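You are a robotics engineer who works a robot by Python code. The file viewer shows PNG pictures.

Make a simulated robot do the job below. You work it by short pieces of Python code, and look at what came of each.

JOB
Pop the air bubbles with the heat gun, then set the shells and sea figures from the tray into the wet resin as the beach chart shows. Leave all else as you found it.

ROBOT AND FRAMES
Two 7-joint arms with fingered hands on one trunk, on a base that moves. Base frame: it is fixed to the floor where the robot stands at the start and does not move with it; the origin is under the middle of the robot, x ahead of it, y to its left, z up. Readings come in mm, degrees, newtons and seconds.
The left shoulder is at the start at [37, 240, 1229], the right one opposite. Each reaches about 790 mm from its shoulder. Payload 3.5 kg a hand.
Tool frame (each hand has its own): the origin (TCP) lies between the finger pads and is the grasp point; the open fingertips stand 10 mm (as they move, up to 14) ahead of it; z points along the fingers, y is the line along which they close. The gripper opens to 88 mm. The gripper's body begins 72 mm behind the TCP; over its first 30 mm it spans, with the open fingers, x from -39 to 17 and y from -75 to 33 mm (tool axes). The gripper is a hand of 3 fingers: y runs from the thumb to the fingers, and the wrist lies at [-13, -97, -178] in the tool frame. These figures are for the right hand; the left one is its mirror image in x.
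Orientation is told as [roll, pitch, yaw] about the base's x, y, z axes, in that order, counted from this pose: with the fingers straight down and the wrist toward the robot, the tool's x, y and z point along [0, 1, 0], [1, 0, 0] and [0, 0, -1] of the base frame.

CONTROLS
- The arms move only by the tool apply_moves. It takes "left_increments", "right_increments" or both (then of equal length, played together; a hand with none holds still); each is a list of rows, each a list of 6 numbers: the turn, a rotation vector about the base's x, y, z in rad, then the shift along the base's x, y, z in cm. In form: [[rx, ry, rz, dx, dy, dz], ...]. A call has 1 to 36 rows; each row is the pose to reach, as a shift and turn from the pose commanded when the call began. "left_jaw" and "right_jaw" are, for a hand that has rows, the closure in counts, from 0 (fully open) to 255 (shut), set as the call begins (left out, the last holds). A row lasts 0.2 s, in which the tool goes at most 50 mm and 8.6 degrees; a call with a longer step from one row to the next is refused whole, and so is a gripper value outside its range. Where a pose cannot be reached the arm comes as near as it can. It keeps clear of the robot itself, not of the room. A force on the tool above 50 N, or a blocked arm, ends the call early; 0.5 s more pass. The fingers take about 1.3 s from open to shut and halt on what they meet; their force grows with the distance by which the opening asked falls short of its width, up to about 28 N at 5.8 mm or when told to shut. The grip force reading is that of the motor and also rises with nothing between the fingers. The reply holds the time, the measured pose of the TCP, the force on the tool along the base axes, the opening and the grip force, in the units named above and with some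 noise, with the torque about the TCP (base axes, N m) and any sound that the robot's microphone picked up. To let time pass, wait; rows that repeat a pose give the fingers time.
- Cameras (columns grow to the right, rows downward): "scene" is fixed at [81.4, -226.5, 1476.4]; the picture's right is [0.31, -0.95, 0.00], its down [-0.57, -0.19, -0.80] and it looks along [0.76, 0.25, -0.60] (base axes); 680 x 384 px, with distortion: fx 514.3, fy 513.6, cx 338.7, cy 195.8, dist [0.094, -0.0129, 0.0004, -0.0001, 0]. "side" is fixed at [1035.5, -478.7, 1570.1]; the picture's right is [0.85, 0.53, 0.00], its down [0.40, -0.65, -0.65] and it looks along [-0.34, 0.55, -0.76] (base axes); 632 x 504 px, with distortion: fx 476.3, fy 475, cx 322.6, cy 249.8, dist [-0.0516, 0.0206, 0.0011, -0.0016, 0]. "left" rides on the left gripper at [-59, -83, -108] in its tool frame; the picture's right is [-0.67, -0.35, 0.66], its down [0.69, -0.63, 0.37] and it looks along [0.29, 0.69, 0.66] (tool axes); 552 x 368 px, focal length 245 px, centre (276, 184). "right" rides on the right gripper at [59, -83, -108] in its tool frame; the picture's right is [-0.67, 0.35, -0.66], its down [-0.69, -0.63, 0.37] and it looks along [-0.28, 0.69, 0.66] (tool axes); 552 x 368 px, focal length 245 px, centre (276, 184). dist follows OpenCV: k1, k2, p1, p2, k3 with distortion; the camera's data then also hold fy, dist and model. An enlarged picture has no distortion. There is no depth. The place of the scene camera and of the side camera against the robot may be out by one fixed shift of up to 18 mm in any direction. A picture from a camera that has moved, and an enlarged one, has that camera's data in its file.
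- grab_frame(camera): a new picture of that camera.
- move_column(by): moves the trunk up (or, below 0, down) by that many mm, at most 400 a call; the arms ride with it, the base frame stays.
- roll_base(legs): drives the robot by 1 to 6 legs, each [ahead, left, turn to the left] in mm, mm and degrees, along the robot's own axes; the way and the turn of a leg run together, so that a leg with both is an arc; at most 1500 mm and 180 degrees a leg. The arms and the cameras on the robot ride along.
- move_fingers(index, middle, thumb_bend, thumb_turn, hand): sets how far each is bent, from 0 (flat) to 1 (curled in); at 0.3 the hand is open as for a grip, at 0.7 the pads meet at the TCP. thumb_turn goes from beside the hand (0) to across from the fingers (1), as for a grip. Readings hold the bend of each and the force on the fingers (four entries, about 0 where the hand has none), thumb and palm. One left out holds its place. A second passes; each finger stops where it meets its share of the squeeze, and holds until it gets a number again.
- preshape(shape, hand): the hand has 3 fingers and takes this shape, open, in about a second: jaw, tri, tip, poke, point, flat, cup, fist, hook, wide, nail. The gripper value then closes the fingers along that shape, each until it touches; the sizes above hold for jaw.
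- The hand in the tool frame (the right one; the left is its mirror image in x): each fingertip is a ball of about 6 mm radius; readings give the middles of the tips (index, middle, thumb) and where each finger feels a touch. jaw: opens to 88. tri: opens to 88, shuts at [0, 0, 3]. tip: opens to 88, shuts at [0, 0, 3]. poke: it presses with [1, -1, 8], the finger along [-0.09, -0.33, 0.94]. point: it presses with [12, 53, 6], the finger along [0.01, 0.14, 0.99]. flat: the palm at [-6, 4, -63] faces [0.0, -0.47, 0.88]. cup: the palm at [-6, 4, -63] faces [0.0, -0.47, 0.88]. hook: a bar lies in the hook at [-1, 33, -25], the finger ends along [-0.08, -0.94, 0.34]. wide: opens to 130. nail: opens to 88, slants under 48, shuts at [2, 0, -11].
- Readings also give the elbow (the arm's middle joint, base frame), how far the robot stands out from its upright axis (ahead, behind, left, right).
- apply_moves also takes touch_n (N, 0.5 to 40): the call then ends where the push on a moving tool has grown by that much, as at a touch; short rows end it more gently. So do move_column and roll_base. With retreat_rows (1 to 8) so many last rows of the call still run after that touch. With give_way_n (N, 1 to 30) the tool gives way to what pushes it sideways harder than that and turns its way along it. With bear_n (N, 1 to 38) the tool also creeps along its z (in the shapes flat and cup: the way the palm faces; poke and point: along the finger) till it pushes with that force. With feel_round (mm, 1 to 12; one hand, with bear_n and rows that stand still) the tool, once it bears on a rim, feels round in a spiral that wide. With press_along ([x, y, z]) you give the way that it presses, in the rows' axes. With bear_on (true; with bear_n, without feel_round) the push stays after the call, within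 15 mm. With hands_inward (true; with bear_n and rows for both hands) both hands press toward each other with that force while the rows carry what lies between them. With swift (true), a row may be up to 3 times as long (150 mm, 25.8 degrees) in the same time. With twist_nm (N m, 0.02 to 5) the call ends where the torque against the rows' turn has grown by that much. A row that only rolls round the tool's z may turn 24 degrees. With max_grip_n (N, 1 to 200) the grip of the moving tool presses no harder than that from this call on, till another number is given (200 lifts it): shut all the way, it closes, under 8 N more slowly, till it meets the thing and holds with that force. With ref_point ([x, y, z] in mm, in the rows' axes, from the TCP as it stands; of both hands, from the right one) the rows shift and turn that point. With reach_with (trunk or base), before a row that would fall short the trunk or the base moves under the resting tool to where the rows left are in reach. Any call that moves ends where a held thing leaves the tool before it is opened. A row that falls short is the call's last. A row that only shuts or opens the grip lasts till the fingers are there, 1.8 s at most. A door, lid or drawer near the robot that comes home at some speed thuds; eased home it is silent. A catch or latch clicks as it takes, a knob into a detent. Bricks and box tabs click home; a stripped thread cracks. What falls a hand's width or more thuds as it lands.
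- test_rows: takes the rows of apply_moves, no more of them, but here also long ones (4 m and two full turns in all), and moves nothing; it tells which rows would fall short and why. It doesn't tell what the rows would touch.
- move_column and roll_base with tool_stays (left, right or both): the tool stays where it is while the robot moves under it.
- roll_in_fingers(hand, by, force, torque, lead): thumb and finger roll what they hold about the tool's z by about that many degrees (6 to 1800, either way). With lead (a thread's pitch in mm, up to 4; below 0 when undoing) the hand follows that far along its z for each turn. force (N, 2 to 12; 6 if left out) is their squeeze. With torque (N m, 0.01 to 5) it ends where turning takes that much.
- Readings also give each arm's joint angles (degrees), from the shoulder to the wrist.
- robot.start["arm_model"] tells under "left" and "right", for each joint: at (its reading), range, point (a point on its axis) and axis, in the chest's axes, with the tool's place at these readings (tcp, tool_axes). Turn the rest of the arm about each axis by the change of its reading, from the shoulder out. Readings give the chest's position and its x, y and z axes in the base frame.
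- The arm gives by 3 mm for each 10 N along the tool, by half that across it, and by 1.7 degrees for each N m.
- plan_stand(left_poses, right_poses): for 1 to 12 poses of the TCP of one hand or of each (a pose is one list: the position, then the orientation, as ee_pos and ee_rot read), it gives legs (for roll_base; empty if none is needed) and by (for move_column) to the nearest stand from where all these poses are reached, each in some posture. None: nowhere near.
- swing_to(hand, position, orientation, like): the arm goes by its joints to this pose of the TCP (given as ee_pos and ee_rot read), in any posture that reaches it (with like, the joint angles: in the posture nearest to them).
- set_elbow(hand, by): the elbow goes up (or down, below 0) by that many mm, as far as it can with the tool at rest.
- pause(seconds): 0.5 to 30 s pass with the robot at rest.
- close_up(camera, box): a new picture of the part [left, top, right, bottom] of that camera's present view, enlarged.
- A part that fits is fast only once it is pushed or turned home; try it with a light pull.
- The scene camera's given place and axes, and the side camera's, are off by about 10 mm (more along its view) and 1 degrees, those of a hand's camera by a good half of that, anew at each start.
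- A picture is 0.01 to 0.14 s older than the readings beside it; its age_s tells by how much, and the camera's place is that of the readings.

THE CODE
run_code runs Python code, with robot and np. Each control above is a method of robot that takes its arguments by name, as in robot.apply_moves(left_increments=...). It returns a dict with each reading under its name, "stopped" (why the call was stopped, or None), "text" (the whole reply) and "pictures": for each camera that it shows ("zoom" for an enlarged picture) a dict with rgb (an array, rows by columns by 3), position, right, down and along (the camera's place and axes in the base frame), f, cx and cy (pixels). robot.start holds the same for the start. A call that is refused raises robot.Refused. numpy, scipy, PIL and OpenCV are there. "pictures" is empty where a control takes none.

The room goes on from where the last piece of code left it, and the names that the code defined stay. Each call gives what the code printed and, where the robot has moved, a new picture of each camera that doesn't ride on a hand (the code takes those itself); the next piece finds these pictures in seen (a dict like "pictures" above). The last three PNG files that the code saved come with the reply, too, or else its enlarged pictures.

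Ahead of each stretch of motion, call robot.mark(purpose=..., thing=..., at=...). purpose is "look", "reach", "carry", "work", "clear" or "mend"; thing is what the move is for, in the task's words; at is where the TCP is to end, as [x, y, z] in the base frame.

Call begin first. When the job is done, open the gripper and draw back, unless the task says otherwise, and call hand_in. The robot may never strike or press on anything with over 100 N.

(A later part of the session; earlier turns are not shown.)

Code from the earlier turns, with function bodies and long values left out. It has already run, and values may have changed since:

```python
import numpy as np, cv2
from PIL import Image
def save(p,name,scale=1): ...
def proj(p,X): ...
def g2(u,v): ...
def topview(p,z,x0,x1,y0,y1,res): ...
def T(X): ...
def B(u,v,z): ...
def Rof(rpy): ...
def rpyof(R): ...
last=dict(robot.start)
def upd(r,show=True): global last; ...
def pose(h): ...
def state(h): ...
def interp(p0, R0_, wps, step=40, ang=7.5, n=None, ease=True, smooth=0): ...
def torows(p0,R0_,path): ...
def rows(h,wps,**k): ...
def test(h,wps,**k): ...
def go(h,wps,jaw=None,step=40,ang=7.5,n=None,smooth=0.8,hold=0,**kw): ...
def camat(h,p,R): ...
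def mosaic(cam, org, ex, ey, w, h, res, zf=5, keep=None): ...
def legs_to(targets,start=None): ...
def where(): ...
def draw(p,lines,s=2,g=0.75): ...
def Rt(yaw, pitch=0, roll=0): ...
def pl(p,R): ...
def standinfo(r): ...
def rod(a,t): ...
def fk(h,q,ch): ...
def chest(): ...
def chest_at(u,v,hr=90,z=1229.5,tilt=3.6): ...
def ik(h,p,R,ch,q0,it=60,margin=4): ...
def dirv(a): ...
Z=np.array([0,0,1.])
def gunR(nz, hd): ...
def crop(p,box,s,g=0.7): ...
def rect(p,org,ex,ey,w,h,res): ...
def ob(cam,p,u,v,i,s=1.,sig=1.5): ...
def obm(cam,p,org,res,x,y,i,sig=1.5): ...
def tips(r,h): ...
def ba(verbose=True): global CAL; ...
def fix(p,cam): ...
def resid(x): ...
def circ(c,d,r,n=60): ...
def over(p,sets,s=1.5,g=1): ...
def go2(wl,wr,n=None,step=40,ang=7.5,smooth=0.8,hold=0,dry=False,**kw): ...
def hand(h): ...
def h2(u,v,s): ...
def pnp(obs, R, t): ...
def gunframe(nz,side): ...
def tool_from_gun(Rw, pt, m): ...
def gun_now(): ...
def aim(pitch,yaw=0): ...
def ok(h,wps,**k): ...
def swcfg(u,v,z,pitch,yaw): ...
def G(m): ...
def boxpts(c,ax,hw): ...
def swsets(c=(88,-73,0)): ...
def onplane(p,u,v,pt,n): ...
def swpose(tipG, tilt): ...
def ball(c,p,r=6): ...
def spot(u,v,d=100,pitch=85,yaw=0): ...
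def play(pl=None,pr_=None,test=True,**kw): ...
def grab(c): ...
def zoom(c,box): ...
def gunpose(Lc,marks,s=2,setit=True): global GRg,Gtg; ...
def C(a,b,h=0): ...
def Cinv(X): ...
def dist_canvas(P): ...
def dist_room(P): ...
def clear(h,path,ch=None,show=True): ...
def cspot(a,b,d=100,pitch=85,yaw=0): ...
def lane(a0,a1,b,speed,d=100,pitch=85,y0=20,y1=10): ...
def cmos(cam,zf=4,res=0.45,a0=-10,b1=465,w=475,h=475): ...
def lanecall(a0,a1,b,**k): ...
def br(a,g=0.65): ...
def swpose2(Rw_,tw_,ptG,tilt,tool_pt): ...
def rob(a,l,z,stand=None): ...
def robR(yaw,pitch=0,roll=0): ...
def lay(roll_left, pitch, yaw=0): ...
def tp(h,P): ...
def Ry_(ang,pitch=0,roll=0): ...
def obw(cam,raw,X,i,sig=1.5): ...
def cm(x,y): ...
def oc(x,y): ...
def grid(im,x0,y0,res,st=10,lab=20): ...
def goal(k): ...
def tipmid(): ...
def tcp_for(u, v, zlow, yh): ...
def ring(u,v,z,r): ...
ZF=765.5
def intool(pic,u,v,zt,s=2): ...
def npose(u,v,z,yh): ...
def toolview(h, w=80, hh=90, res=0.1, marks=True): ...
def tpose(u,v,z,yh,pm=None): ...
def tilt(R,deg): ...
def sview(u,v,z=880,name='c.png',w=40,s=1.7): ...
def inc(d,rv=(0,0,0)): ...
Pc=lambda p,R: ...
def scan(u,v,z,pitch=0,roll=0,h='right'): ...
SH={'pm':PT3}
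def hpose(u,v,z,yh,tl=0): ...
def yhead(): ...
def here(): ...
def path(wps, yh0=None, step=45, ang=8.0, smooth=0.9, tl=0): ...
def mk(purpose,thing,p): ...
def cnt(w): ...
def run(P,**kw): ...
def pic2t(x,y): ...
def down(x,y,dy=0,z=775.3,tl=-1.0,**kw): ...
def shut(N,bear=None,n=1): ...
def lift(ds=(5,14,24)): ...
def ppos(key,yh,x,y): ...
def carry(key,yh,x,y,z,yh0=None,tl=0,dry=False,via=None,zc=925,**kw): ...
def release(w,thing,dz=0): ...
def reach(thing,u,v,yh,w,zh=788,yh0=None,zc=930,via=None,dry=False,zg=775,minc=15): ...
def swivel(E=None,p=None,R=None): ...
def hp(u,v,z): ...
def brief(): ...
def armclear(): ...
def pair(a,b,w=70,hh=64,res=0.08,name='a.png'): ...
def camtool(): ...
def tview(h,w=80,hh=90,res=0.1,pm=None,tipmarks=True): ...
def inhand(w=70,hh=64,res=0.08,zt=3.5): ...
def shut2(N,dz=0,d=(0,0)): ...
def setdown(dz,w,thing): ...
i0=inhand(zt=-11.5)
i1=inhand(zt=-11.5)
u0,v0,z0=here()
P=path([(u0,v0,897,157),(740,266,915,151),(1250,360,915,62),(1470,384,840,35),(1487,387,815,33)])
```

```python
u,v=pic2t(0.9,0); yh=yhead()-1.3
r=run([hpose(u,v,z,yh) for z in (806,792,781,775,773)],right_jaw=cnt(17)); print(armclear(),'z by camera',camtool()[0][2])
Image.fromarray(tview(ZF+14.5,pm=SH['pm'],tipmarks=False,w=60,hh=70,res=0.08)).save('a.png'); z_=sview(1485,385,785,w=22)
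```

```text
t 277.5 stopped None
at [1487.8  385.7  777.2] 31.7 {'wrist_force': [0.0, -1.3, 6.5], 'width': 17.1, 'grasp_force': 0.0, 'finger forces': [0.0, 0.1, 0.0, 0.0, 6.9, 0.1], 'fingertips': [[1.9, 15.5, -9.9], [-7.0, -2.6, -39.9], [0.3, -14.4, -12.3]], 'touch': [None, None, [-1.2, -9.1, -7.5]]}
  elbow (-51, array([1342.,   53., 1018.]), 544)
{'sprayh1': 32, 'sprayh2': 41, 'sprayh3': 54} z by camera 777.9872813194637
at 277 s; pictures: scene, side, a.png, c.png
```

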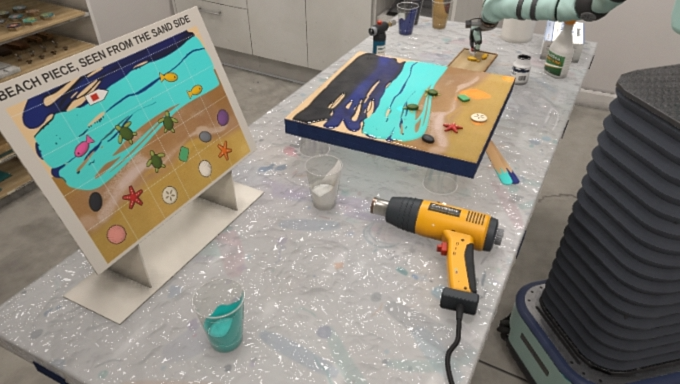

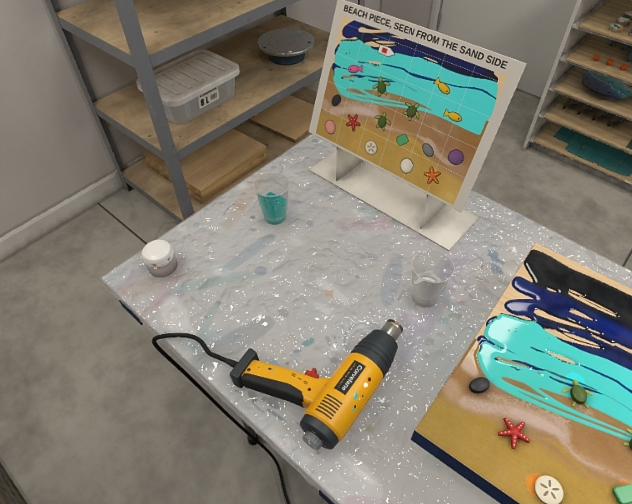

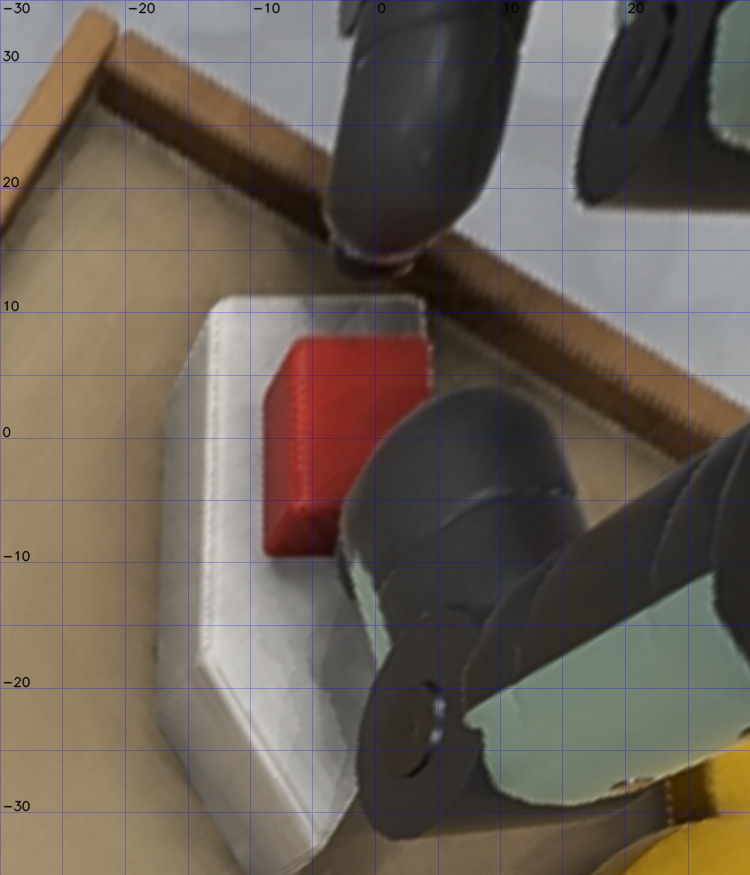

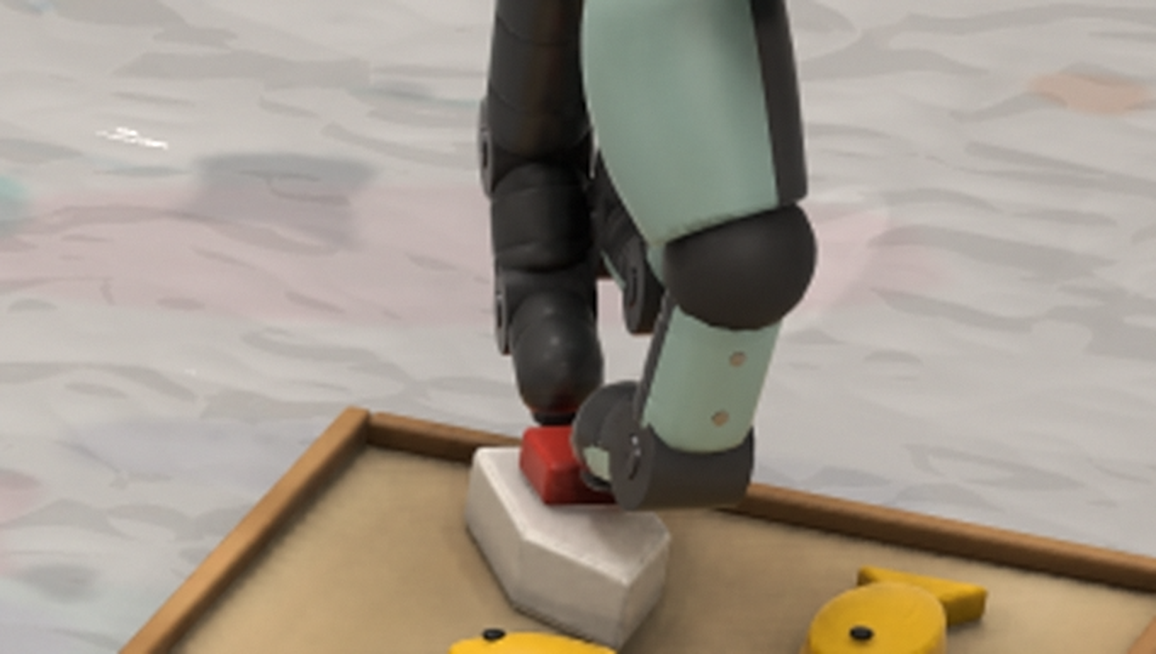

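```python
R=pose('right')[1]; d=-R[:,1]*4.0+R[:,0]*0.3
r=upd(robot.apply_moves(right_increments=[inc(Z*6+d*0.2),inc(Z*6+d),inc(Z*2.5+d),inc(Z*1+d)])); brief()
Image.fromarray(tview(783,pm=SH['pm'],tipmarks=False,w=60,hh=70,res=0.08)).save('a.png'); z_=sview(1485,385,785,w=22)
```

```text
t 279.1 stopped None
at [1484.3  384.2  774.6] 31.8 {'wrist_force': [-0.5, 0.0, -0.3], 'width': 17.7, 'grasp_force': 0.1, 'finger forces': [0.0, 0.0, 0.1, 0.0, 0.0, 0.0], 'fingertips': [[1.9, 15.5, -9.9], [-7.0, -2.6, -39.9], [2.4, -14.1, -11.0]], 'touch': [None, None, [-1.2, -9.1, -7.5]]}
  elbow (-52, array([1342.,   51., 1019.]), 542)
at 279 s; pictures: scene, side, a.png, c.png
```

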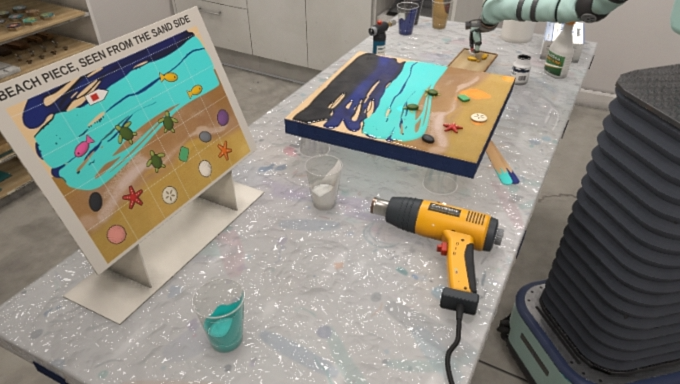

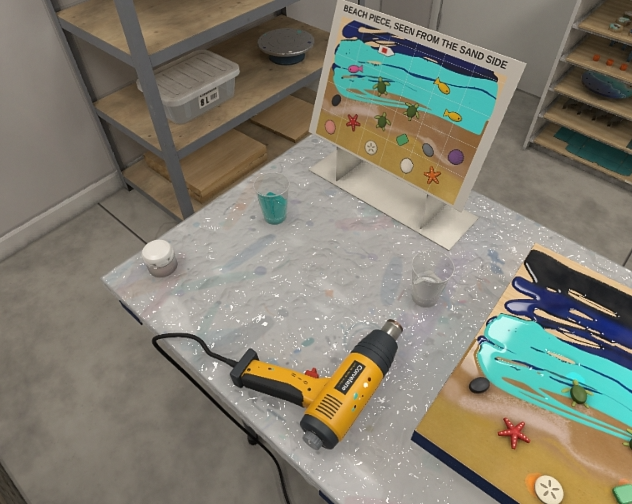

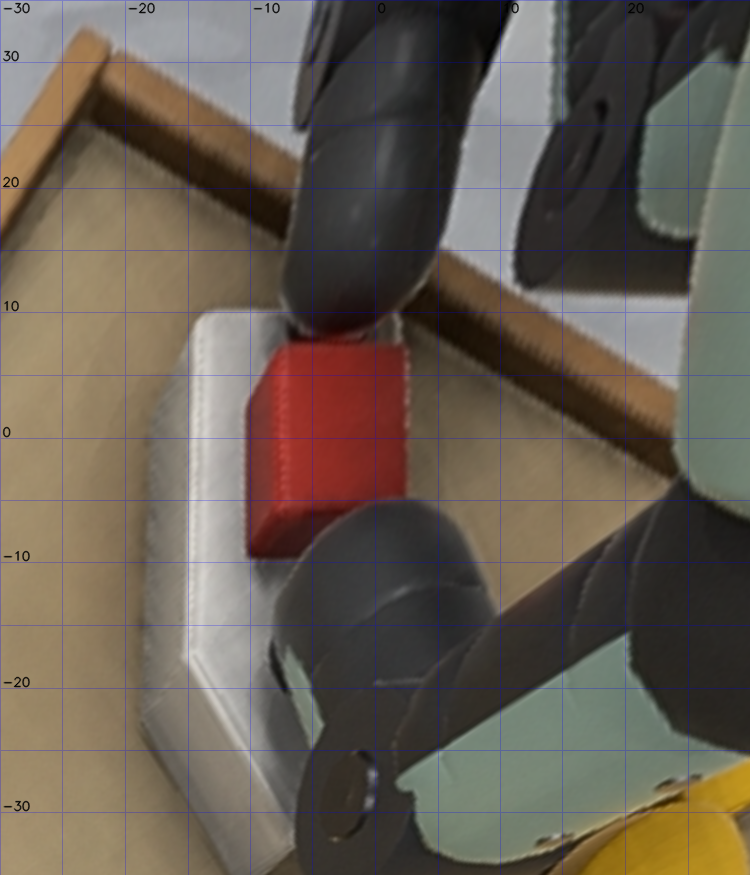

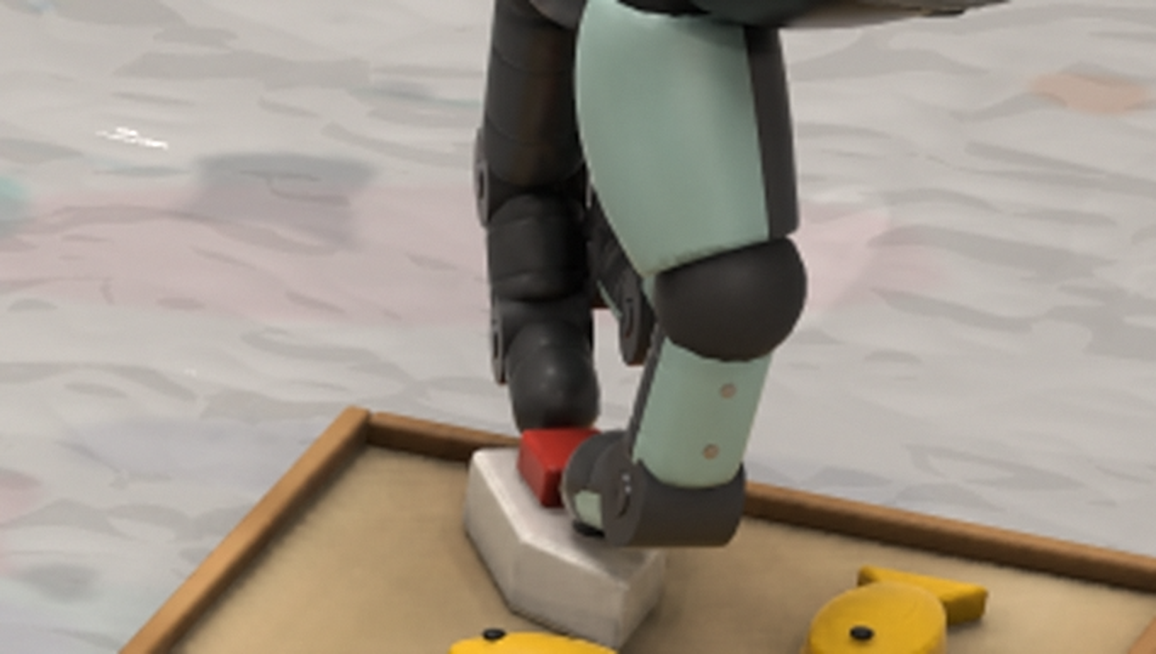

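```python
r=upd(robot.apply_moves(right_increments=[[0]*6]*3,bear_n=2.5)); brief()
r=shut(5,bear=2.5,n=2); i0=inhand(zt=-9)
g=goal('boat'); mk('carry','boat',hpose(g[0],g[1],878,184)[0])
r=lift((4,12,22,24,24)); i1=inhand(zt=-9); pair(i0,i1); z_=sview(1485,385,800,w=22)
```

```text
t 280.0 stopped None
at [1483.8  385.   771.7] 31.8 {'wrist_force': [-0.2, -1.4, 3.1], 'width': 17.9, 'grasp_force': 0.1, 'finger forces': [2.5, 0.0, 0.1, 0.1, 1.2, 0.0], 'fingertips': [[2.1, 13.6, -11.5], [-7.0, -2.6, -39.9], [2.4, -14.1, -11.0]], 'touch': [[5.4, 10.3, -4.6], None, [0.1, -12.2, -5.1]]}
  elbow (-51, array([1339.,   53., 1017.]), 544)
t 280.9 stopped None
at [1482.3  384.2  772. ] 31.9 {'wrist_force': [-0.2, 0.7, 0.6], 'width': 11.6, 'grasp_force': 5.1, 'finger forces': [3.2, 0.1, 0.1, 0.0, 2.7, 0.0], 'fingertips': [[2.9, 10.4, -10.0], [-6.6, -2.9, -42.6], [2.2, -13.0, -12.2]], 'touch': [[1.8, 6.4, -9.2], None, [1.8, -8.1, -10.9]]}
  elbow (-51, array([1340.,   52., 1018.]), 542)
t 282.3 stopped None
at [1482.3  383.5  794.9] 31.9 {'wrist_force': [-0.1, 0.7, 0.0], 'width': 9.0, 'grasp_force': 5.0, 'finger forces': [4.2, 0.0, 0.0, 0.0, 4.1, 0.0], 'fingertips': [[2.4, 10.0, -9.7], [-7.1, -2.5, -47.6], [1.8, -13.6, -10.7]], 'touch': [[1.9, 5.8, -9.0], None, [1.2, -7.8, -9.9]]}
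  elbow (-49, array([1344.,   46., 1018.]), 530)
at 282 s; pictures: scene, side, a.png, c.png
```

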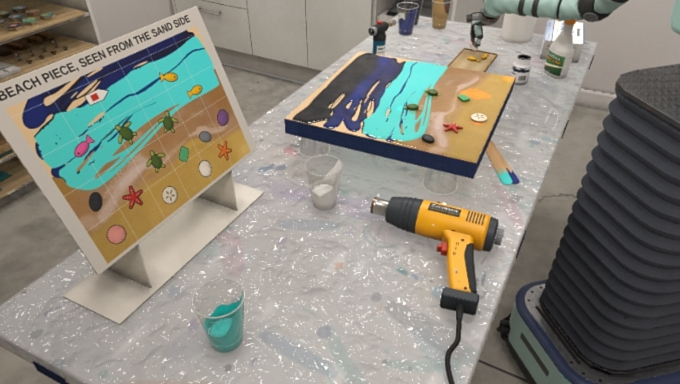

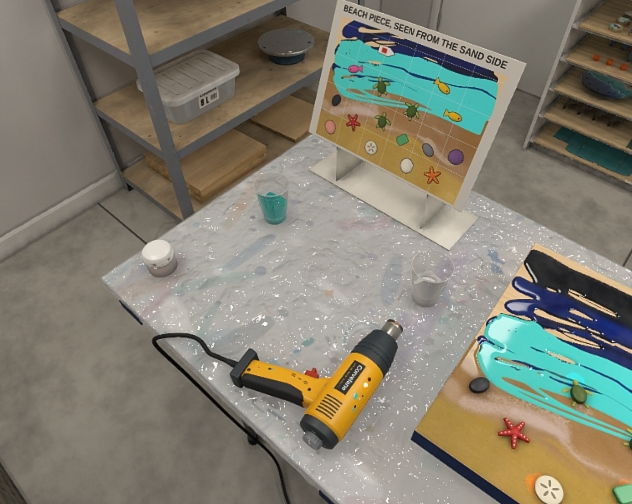

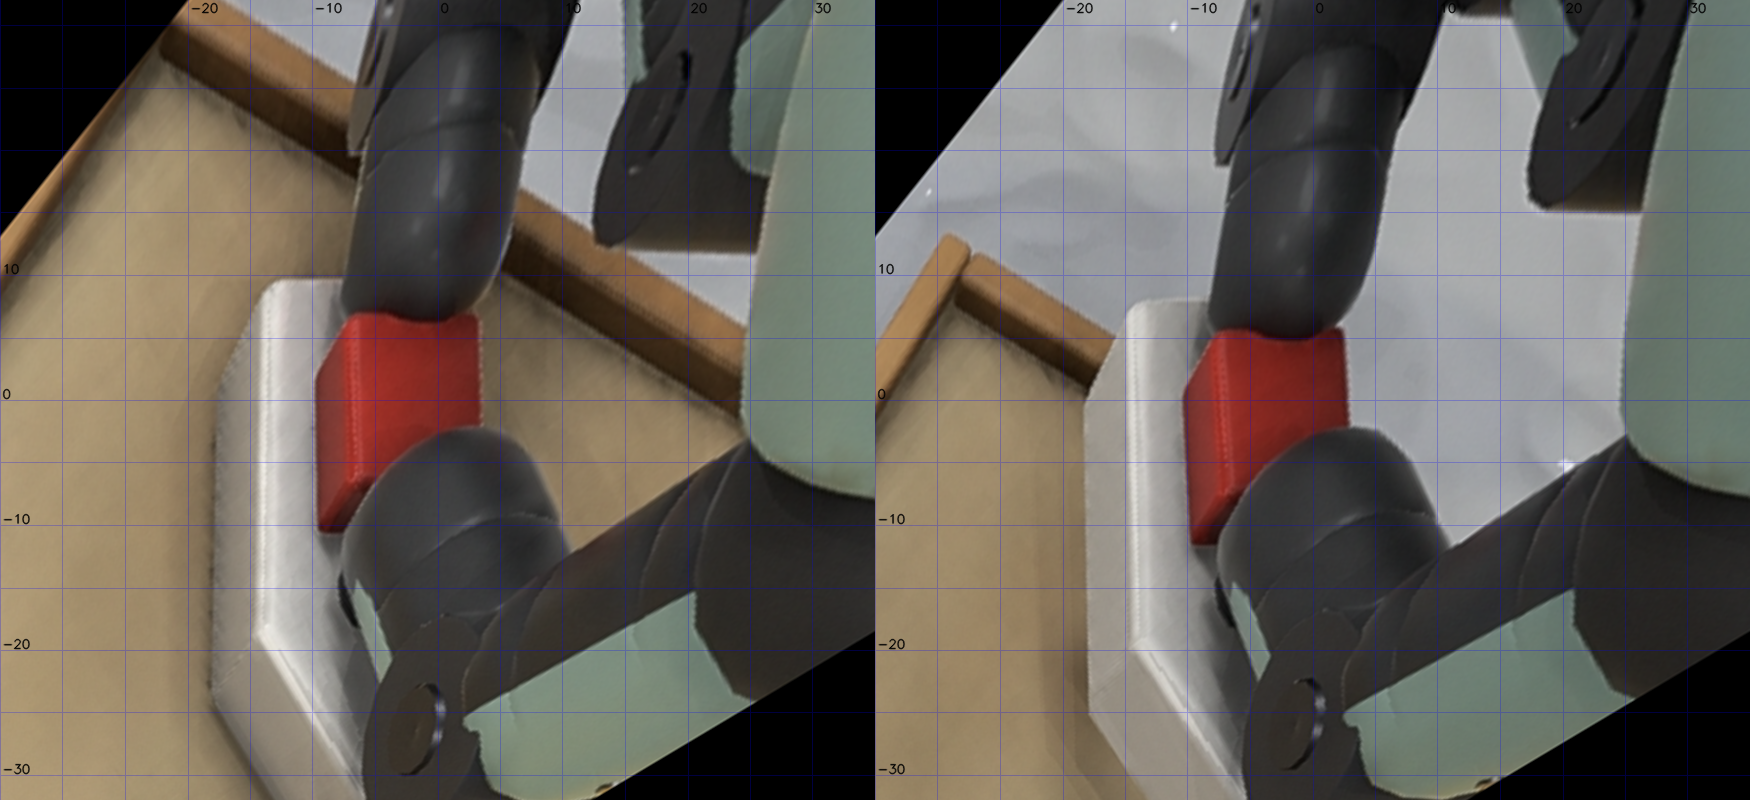

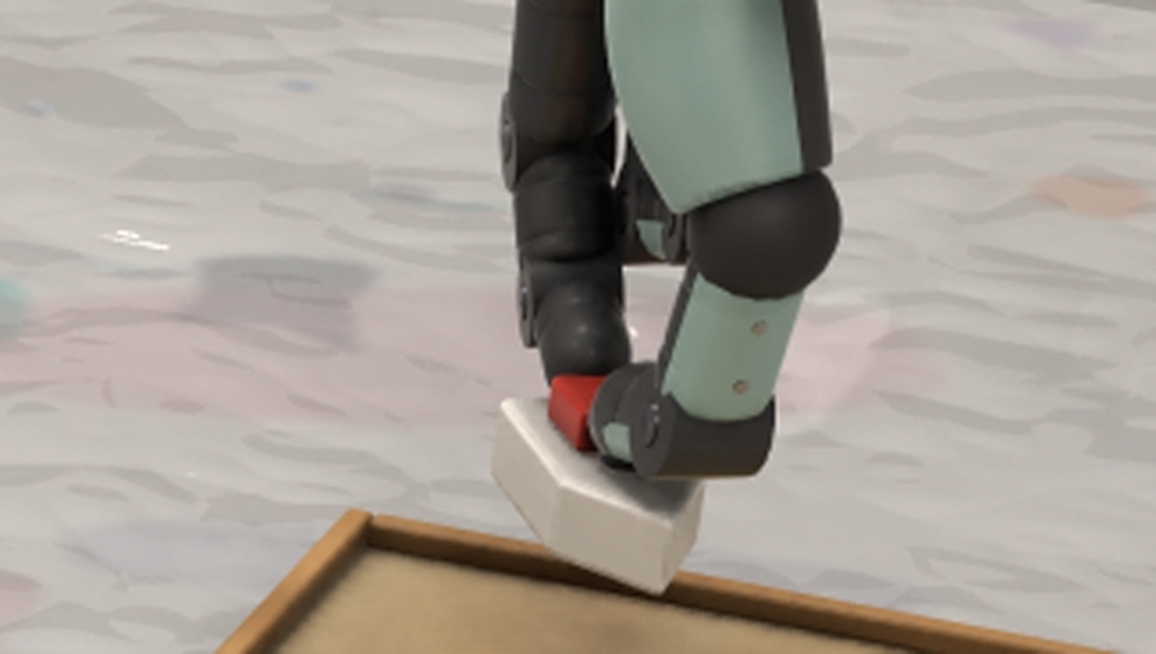

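```python
i0=inhand(zt=-9); r=upd(robot.pause(seconds=1.0)); brief(); i1=inhand(zt=-9); pair(i0,i1)
P=carry('boat',182.5,-2.3,-1,884,zc=925,dry=True)
```

```text
t 283.3 stopped None
at [1482.3  383.6  795. ] 31.8 {'wrist_force': [-0.4, 0.4, 0.0], 'width': 9.3, 'grasp_force': 4.9, 'finger forces': [4.5, 0.0, 0.1, 0.0, 4.4, 0.0], 'fingertips': [[2.4, 10.0, -9.7], [-7.1, -2.5, -47.6], [2.7, -12.4, -11.8]], 'touch': [[2.4, 6.2, -9.2], None, [2.6, -8.4, -9.9]]}
  elbow (-50, array([1344.,   46., 1020.]), 530)
right {'wrist': (126, 'sprayh3', 0), 'flange': (89, 'canvas', 24), 'cam': (105, 'canvas', 24), 'knuckles': (57, 'canvas', 24), 'forearm(low elbow)': (29, 'sprayh1', 0), 'elbow(low)': (38, 'sprayh1', 5)}
25 every row is in reach
at 283 s; pictures: scene, side, a.png
```

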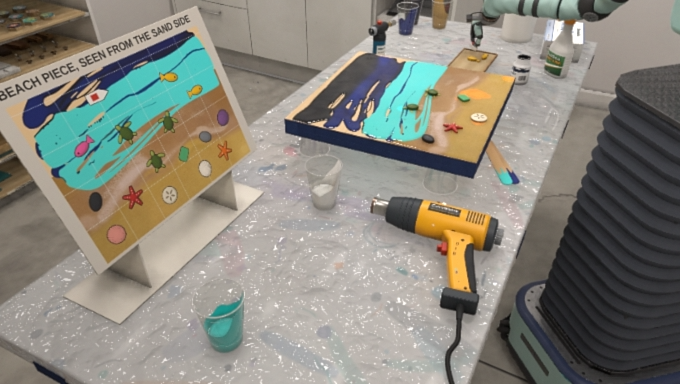

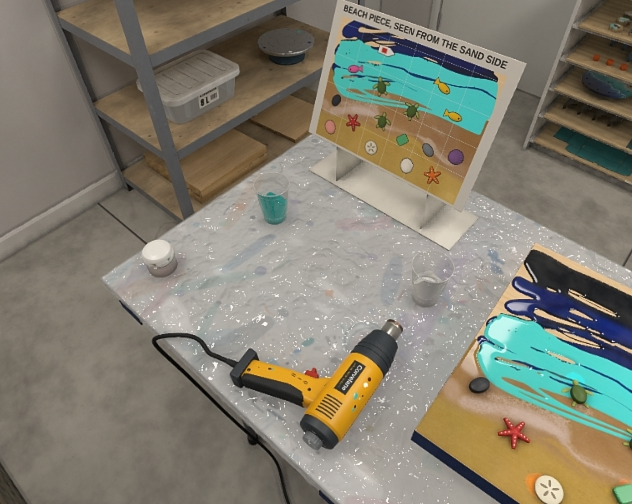

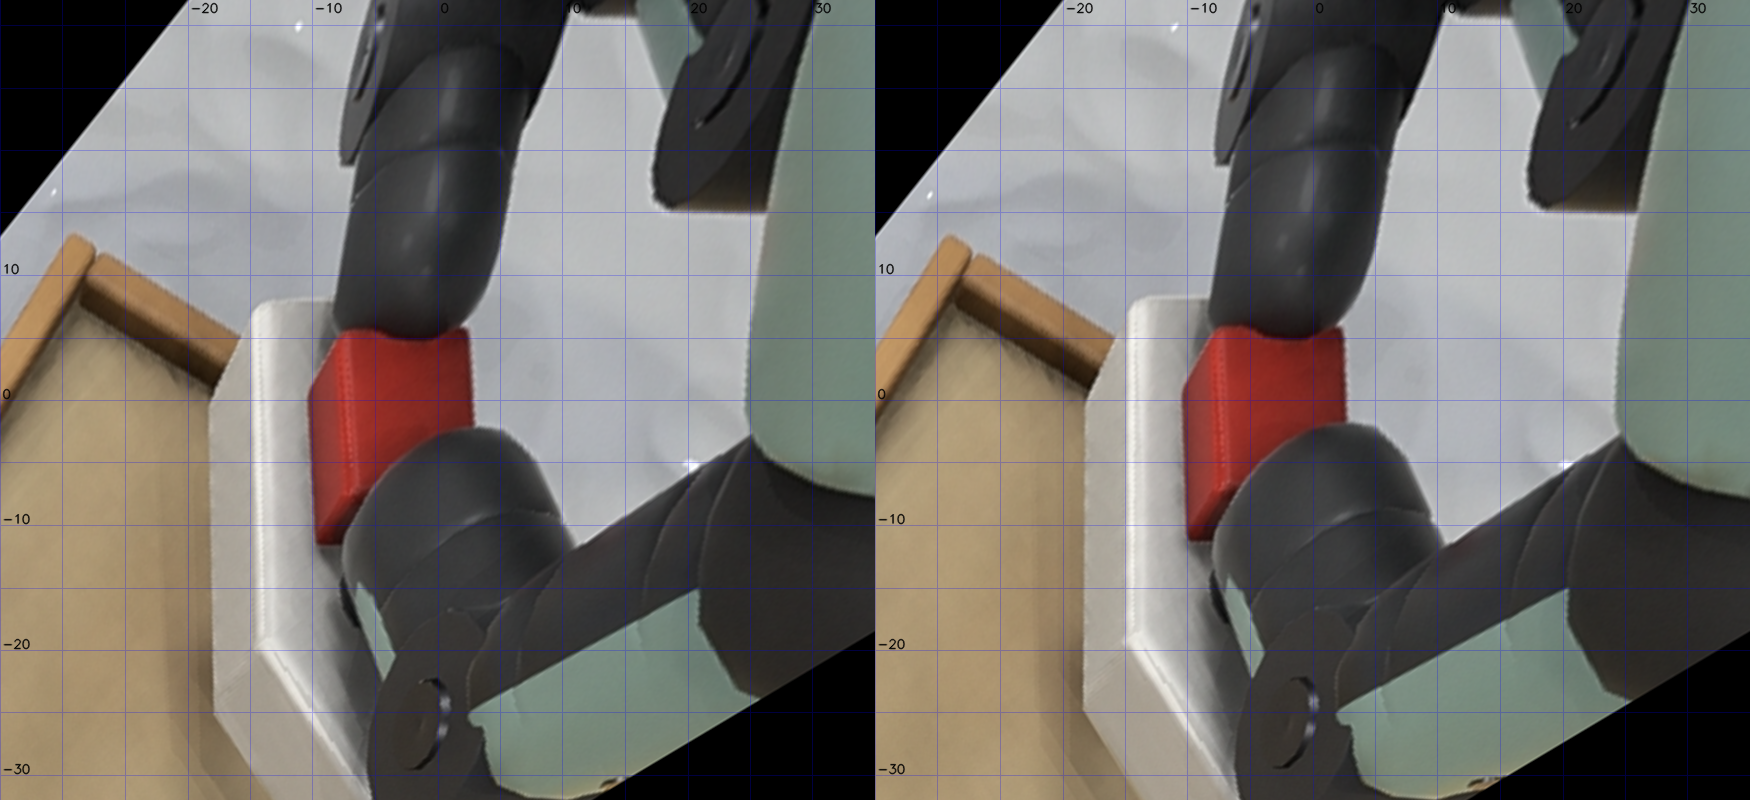

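```python
i0=inhand(zt=-9)
r=carry('boat',182.5,-2.3,-1,883,zc=925)
i1=inhand(zt=-9); pair(i0,i1); z_=sview(*here(),w=35); print('z by camera',camtool()[0][2])
uv=proj(grab('side'),np.array([pose('right')[0]]))[0]; save(zoom('side',[uv[0]-45,uv[1]-36,uv[0]+45,uv[1]+36]),'b.png',1.5)
```

```text
right {'wrist': (126, 'sprayh3', 0), 'flange': (88, 'canvas', 24), 'cam': (104, 'canvas', 24), 'knuckles': (56, 'canvas', 24), 'forearm(low elbow)': (29, 'sprayh1', 0), 'elbow(low)': (38, 'sprayh1', 5)}
25 every row is in reach
t 289.3 stopped None
at [796.3 430.8 884.1] -177.4 {'wrist_force': [-0.5, -0.9, -0.5], 'width': 8.3, 'grasp_force': 5.0, 'finger forces': [4.0, 0.0, 0.0, 0.1, 4.0, 0.0], 'fingertips': [[3.2, 9.0, -10.4], [-7.1, -2.5, -47.6], [2.9, -12.0, -10.9]], 'touch': [[-0.5, 6.6, -5.6], None, [-0.4, -7.9, -5.3]]}
  elbow (-30, array([1025.,  201., 1124.]), 595)
z by camera 884.3781099268148
at 289 s; pictures: scene, side, a.png, c.png, b.png
```

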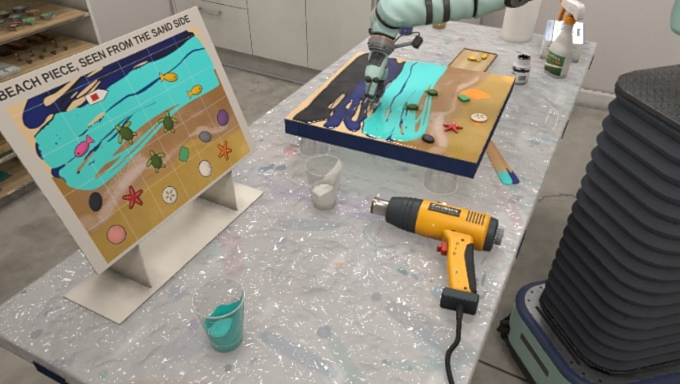

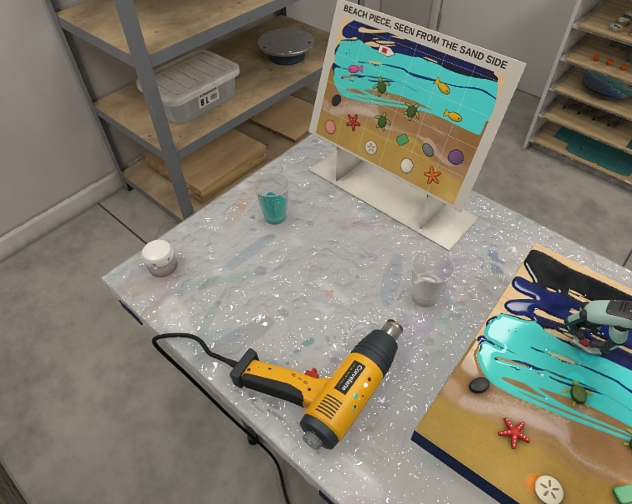

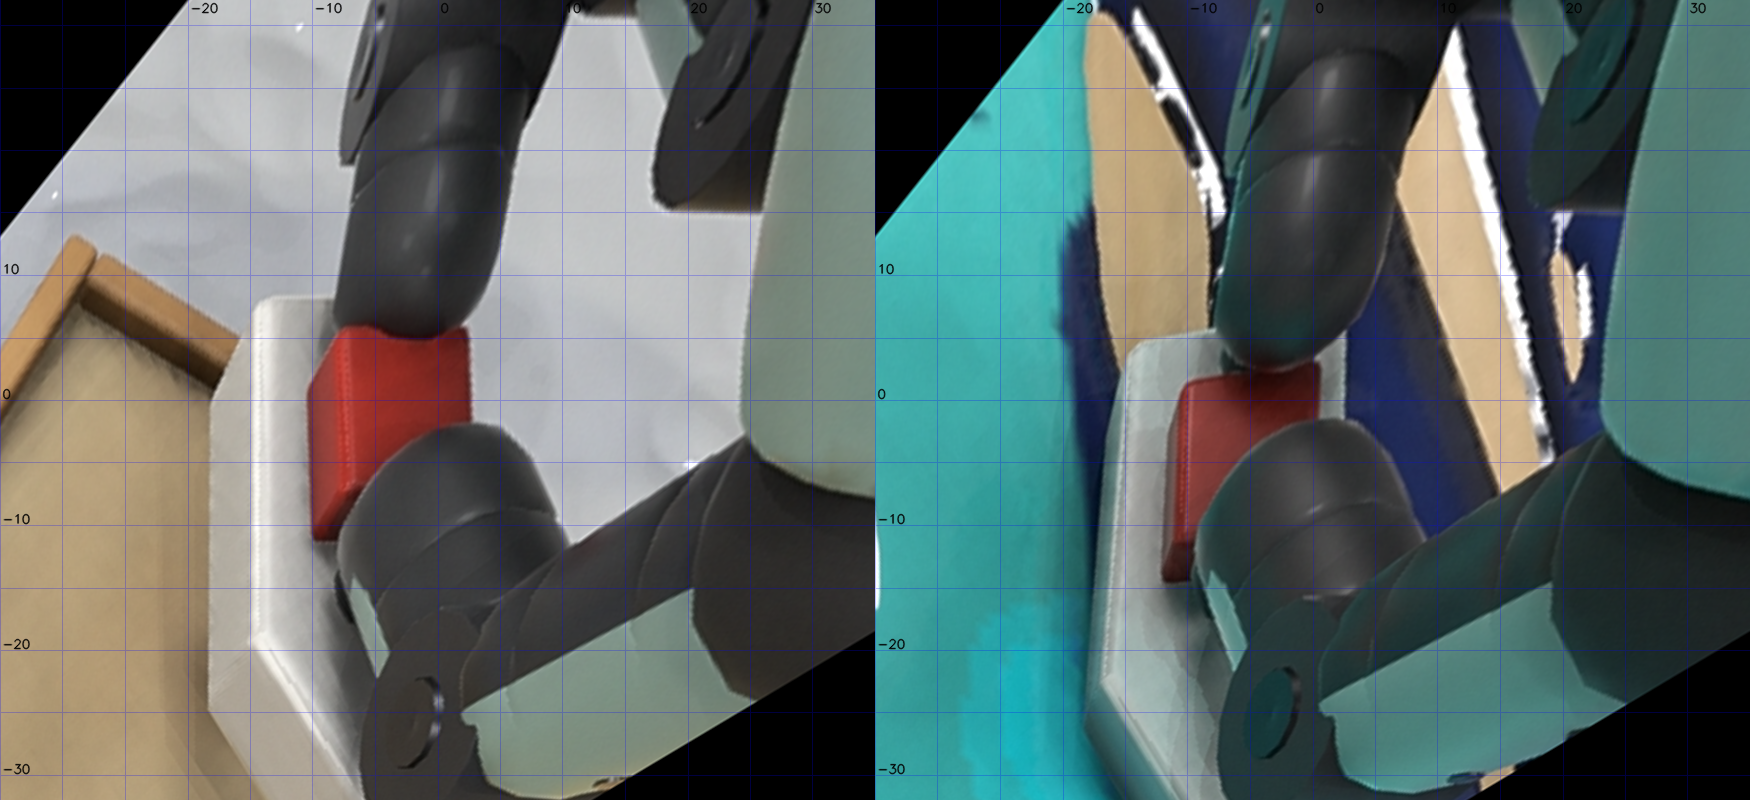

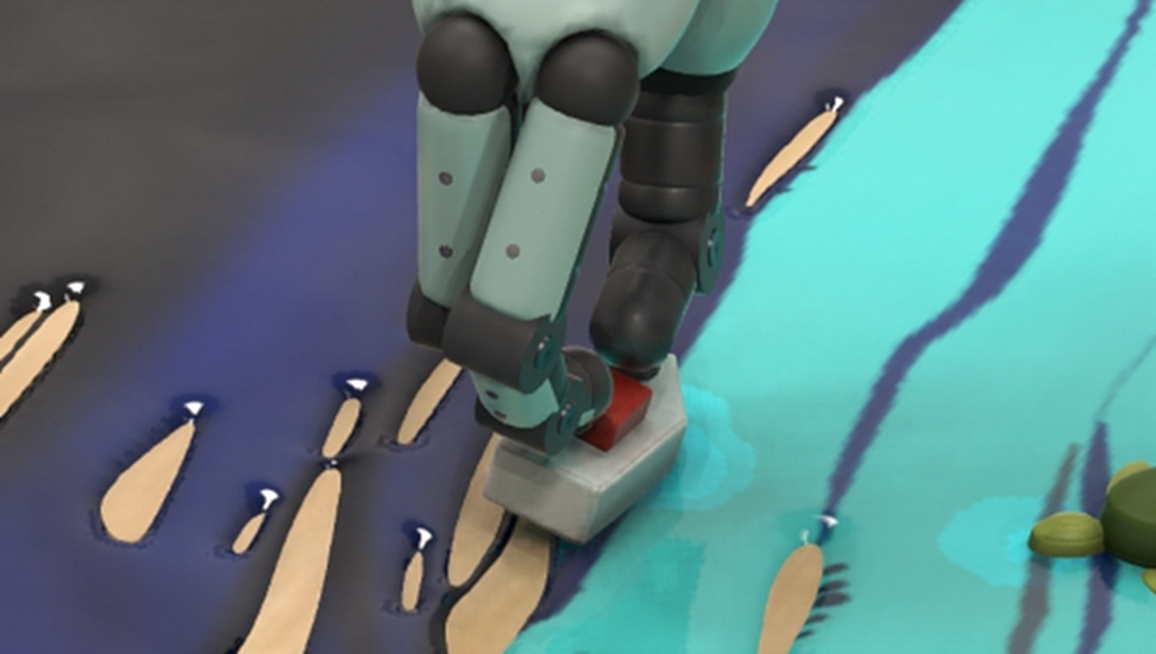

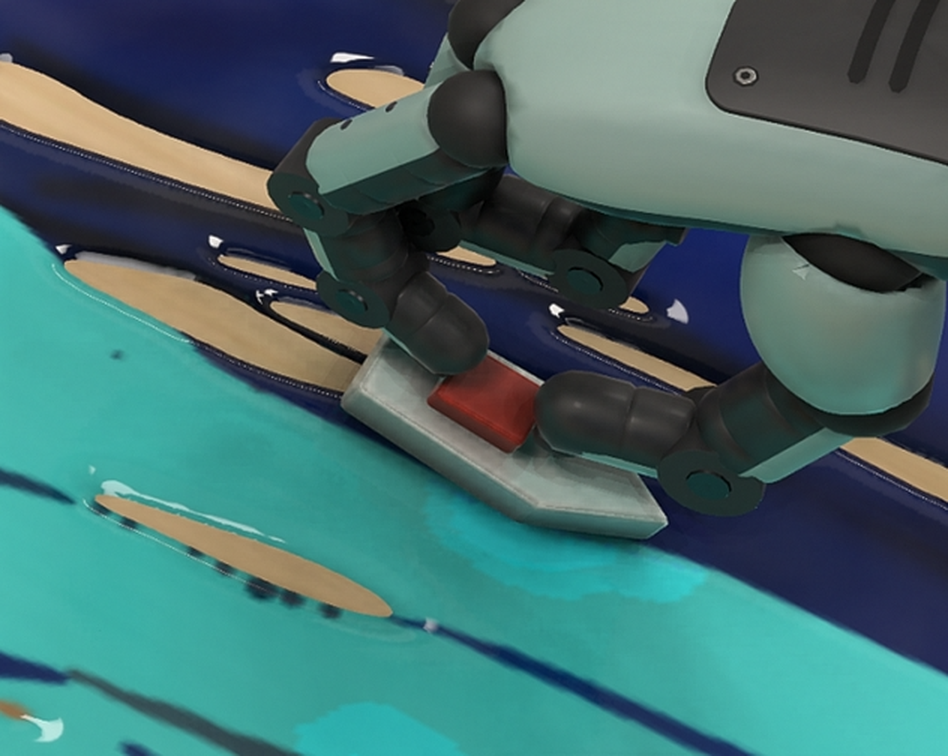

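```python
release(20,'boat')
Image.fromarray(tview(885,pm=SH['pm'],tipmarks=False)).save('a.png')
save(zoom('side',[uv[0]-45,uv[1]-36,uv[0]+45,uv[1]+36]),'b.png',1.5); z_=sview(*here(),w=35)
```

```text
t 290.5 stopped None
at [796.2 430.7 884.1] -177.4 {'wrist_force': [-0.8, 0.2, -0.4], 'width': 19.7, 'grasp_force': 0.1, 'finger forces': [0.1, 0.1, 0.0, 0.0, 0.0, 0.1], 'fingertips': [[2.2, 15.9, -9.9], [-7.2, -2.8, -40.2], [2.2, -16.0, -11.0]], 'touch': [[-0.5, 6.6, -5.6], None, [-0.4, -7.9, -5.3]]}
  elbow (-30, array([1025.,  201., 1124.]), 595)
at 291 s; pictures: scene, side, a.png, b.png, c.png
```

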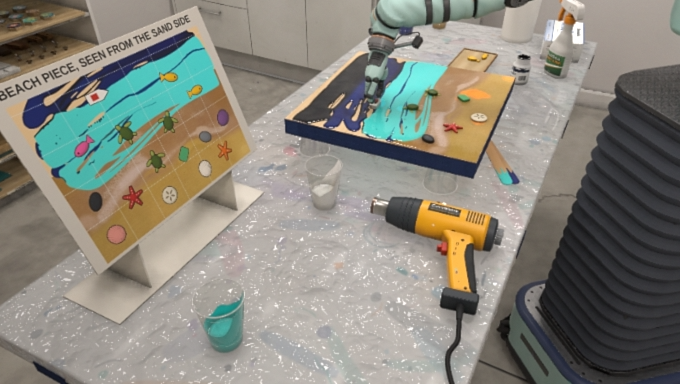

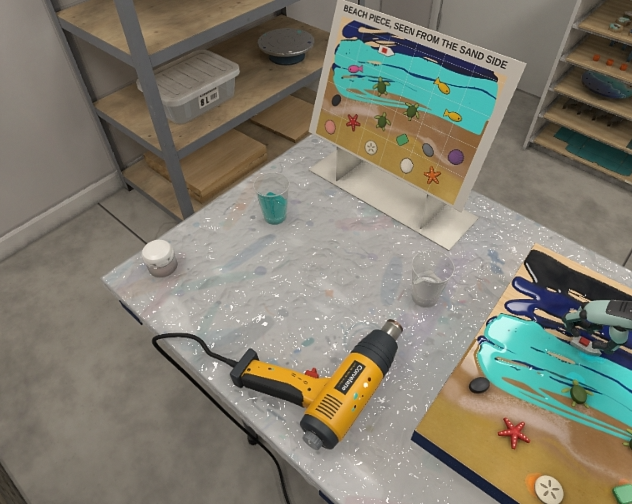

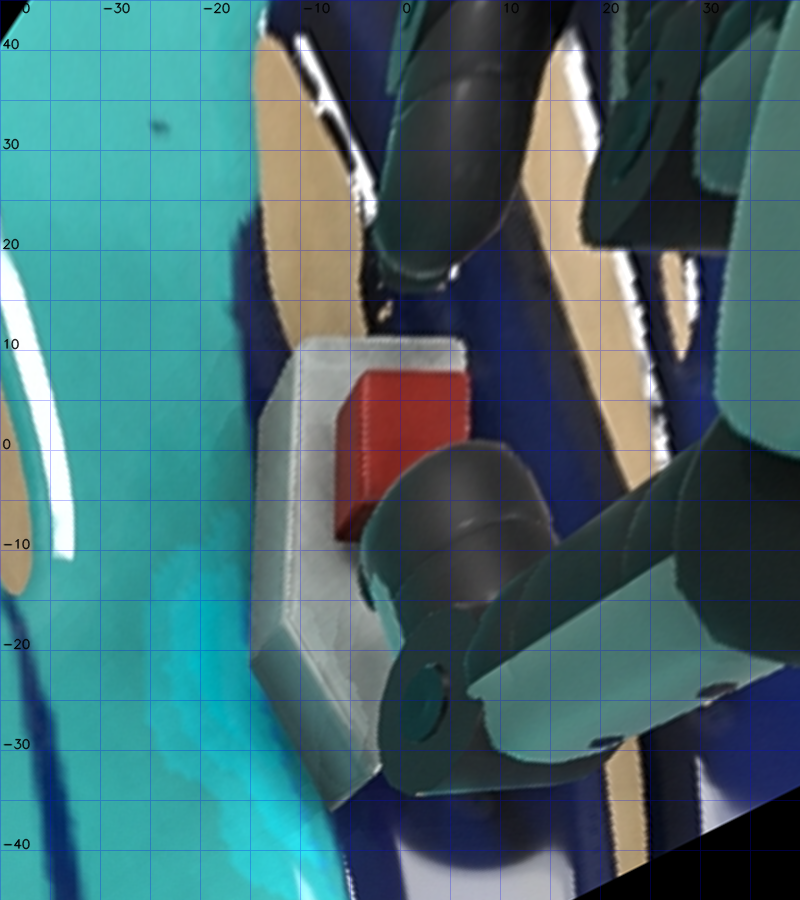

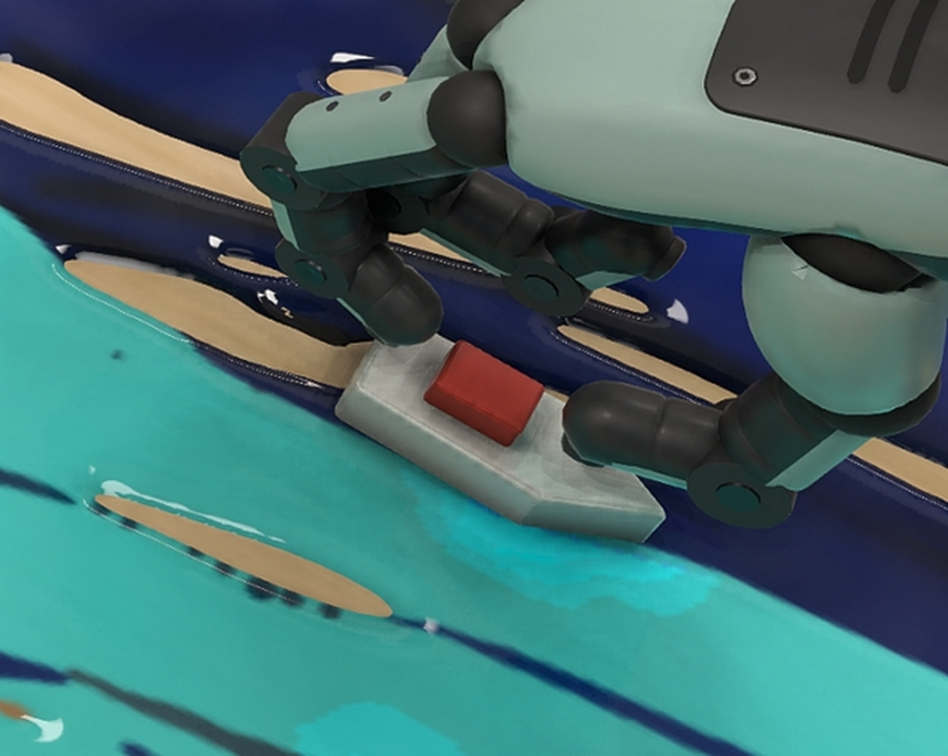

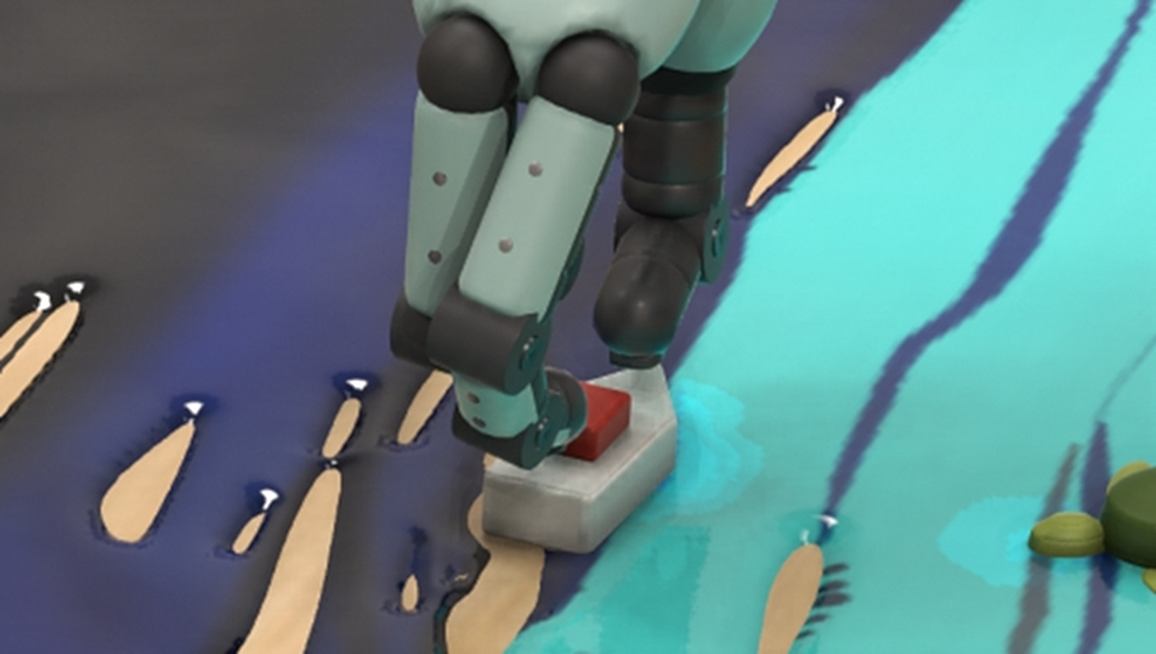

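```python
u0,v0,z0=here()
P=path([(u0,v0,905,182),(830,415,918,174),(1230,375,918,45),(1400,368,850,2),(1434,367,800,-10),(1434,367,780,-10)],yh0=182); c=clear('right',P); print(len(P),tp('right',P+[hpose(1434,367,762,-10)]))
mk('reach','yellow fish',hpose(1434,367,762,-10)[0])
r=run(P,right_jaw=cnt(26)); print(armclear())
Image.fromarray(tview(776,pm=SH['pm'],tipmarks=False)).save('a.png'); z_=sview(1445,360,780,w=26); print('z by camera',camtool()[0][2])
```

```text
right {'wrist': (133, 'navy', 26), 'flange': (96, 'table', 26), 'cam': (112, 'table', 26), 'knuckles': (64, 'table', 26), 'forearm(low elbow)': (55, 'sprayh1', 21), 'elbow(low)': (43, 'sprayh1', 21)}
27 right hand would fall short: row 25, 26, 27, 28 (row 25: the arm is stretched; short by 19.0 mm and 187.0 degrees; another posture of the arm reaches the last pose; with 
NOT RUN right hand would fall short: row 25, 26, 27 (row 25: the arm is stretched; short by 19.0 mm and 187.0 degrees; another posture of the arm reaches the last pose; with reach_with the robot looks for a place from which the rows are in reach)
right fingertips at the last pose, as now bent (base frame): [[1822.0, -108.0, 789.0], [1801.0, -110.0, 819.0], [1792.0, -97.0, 790.0]]
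{}
z by camera 884.3760007075739
at 291 s; pictures: scene, side, a.png, c.png
```

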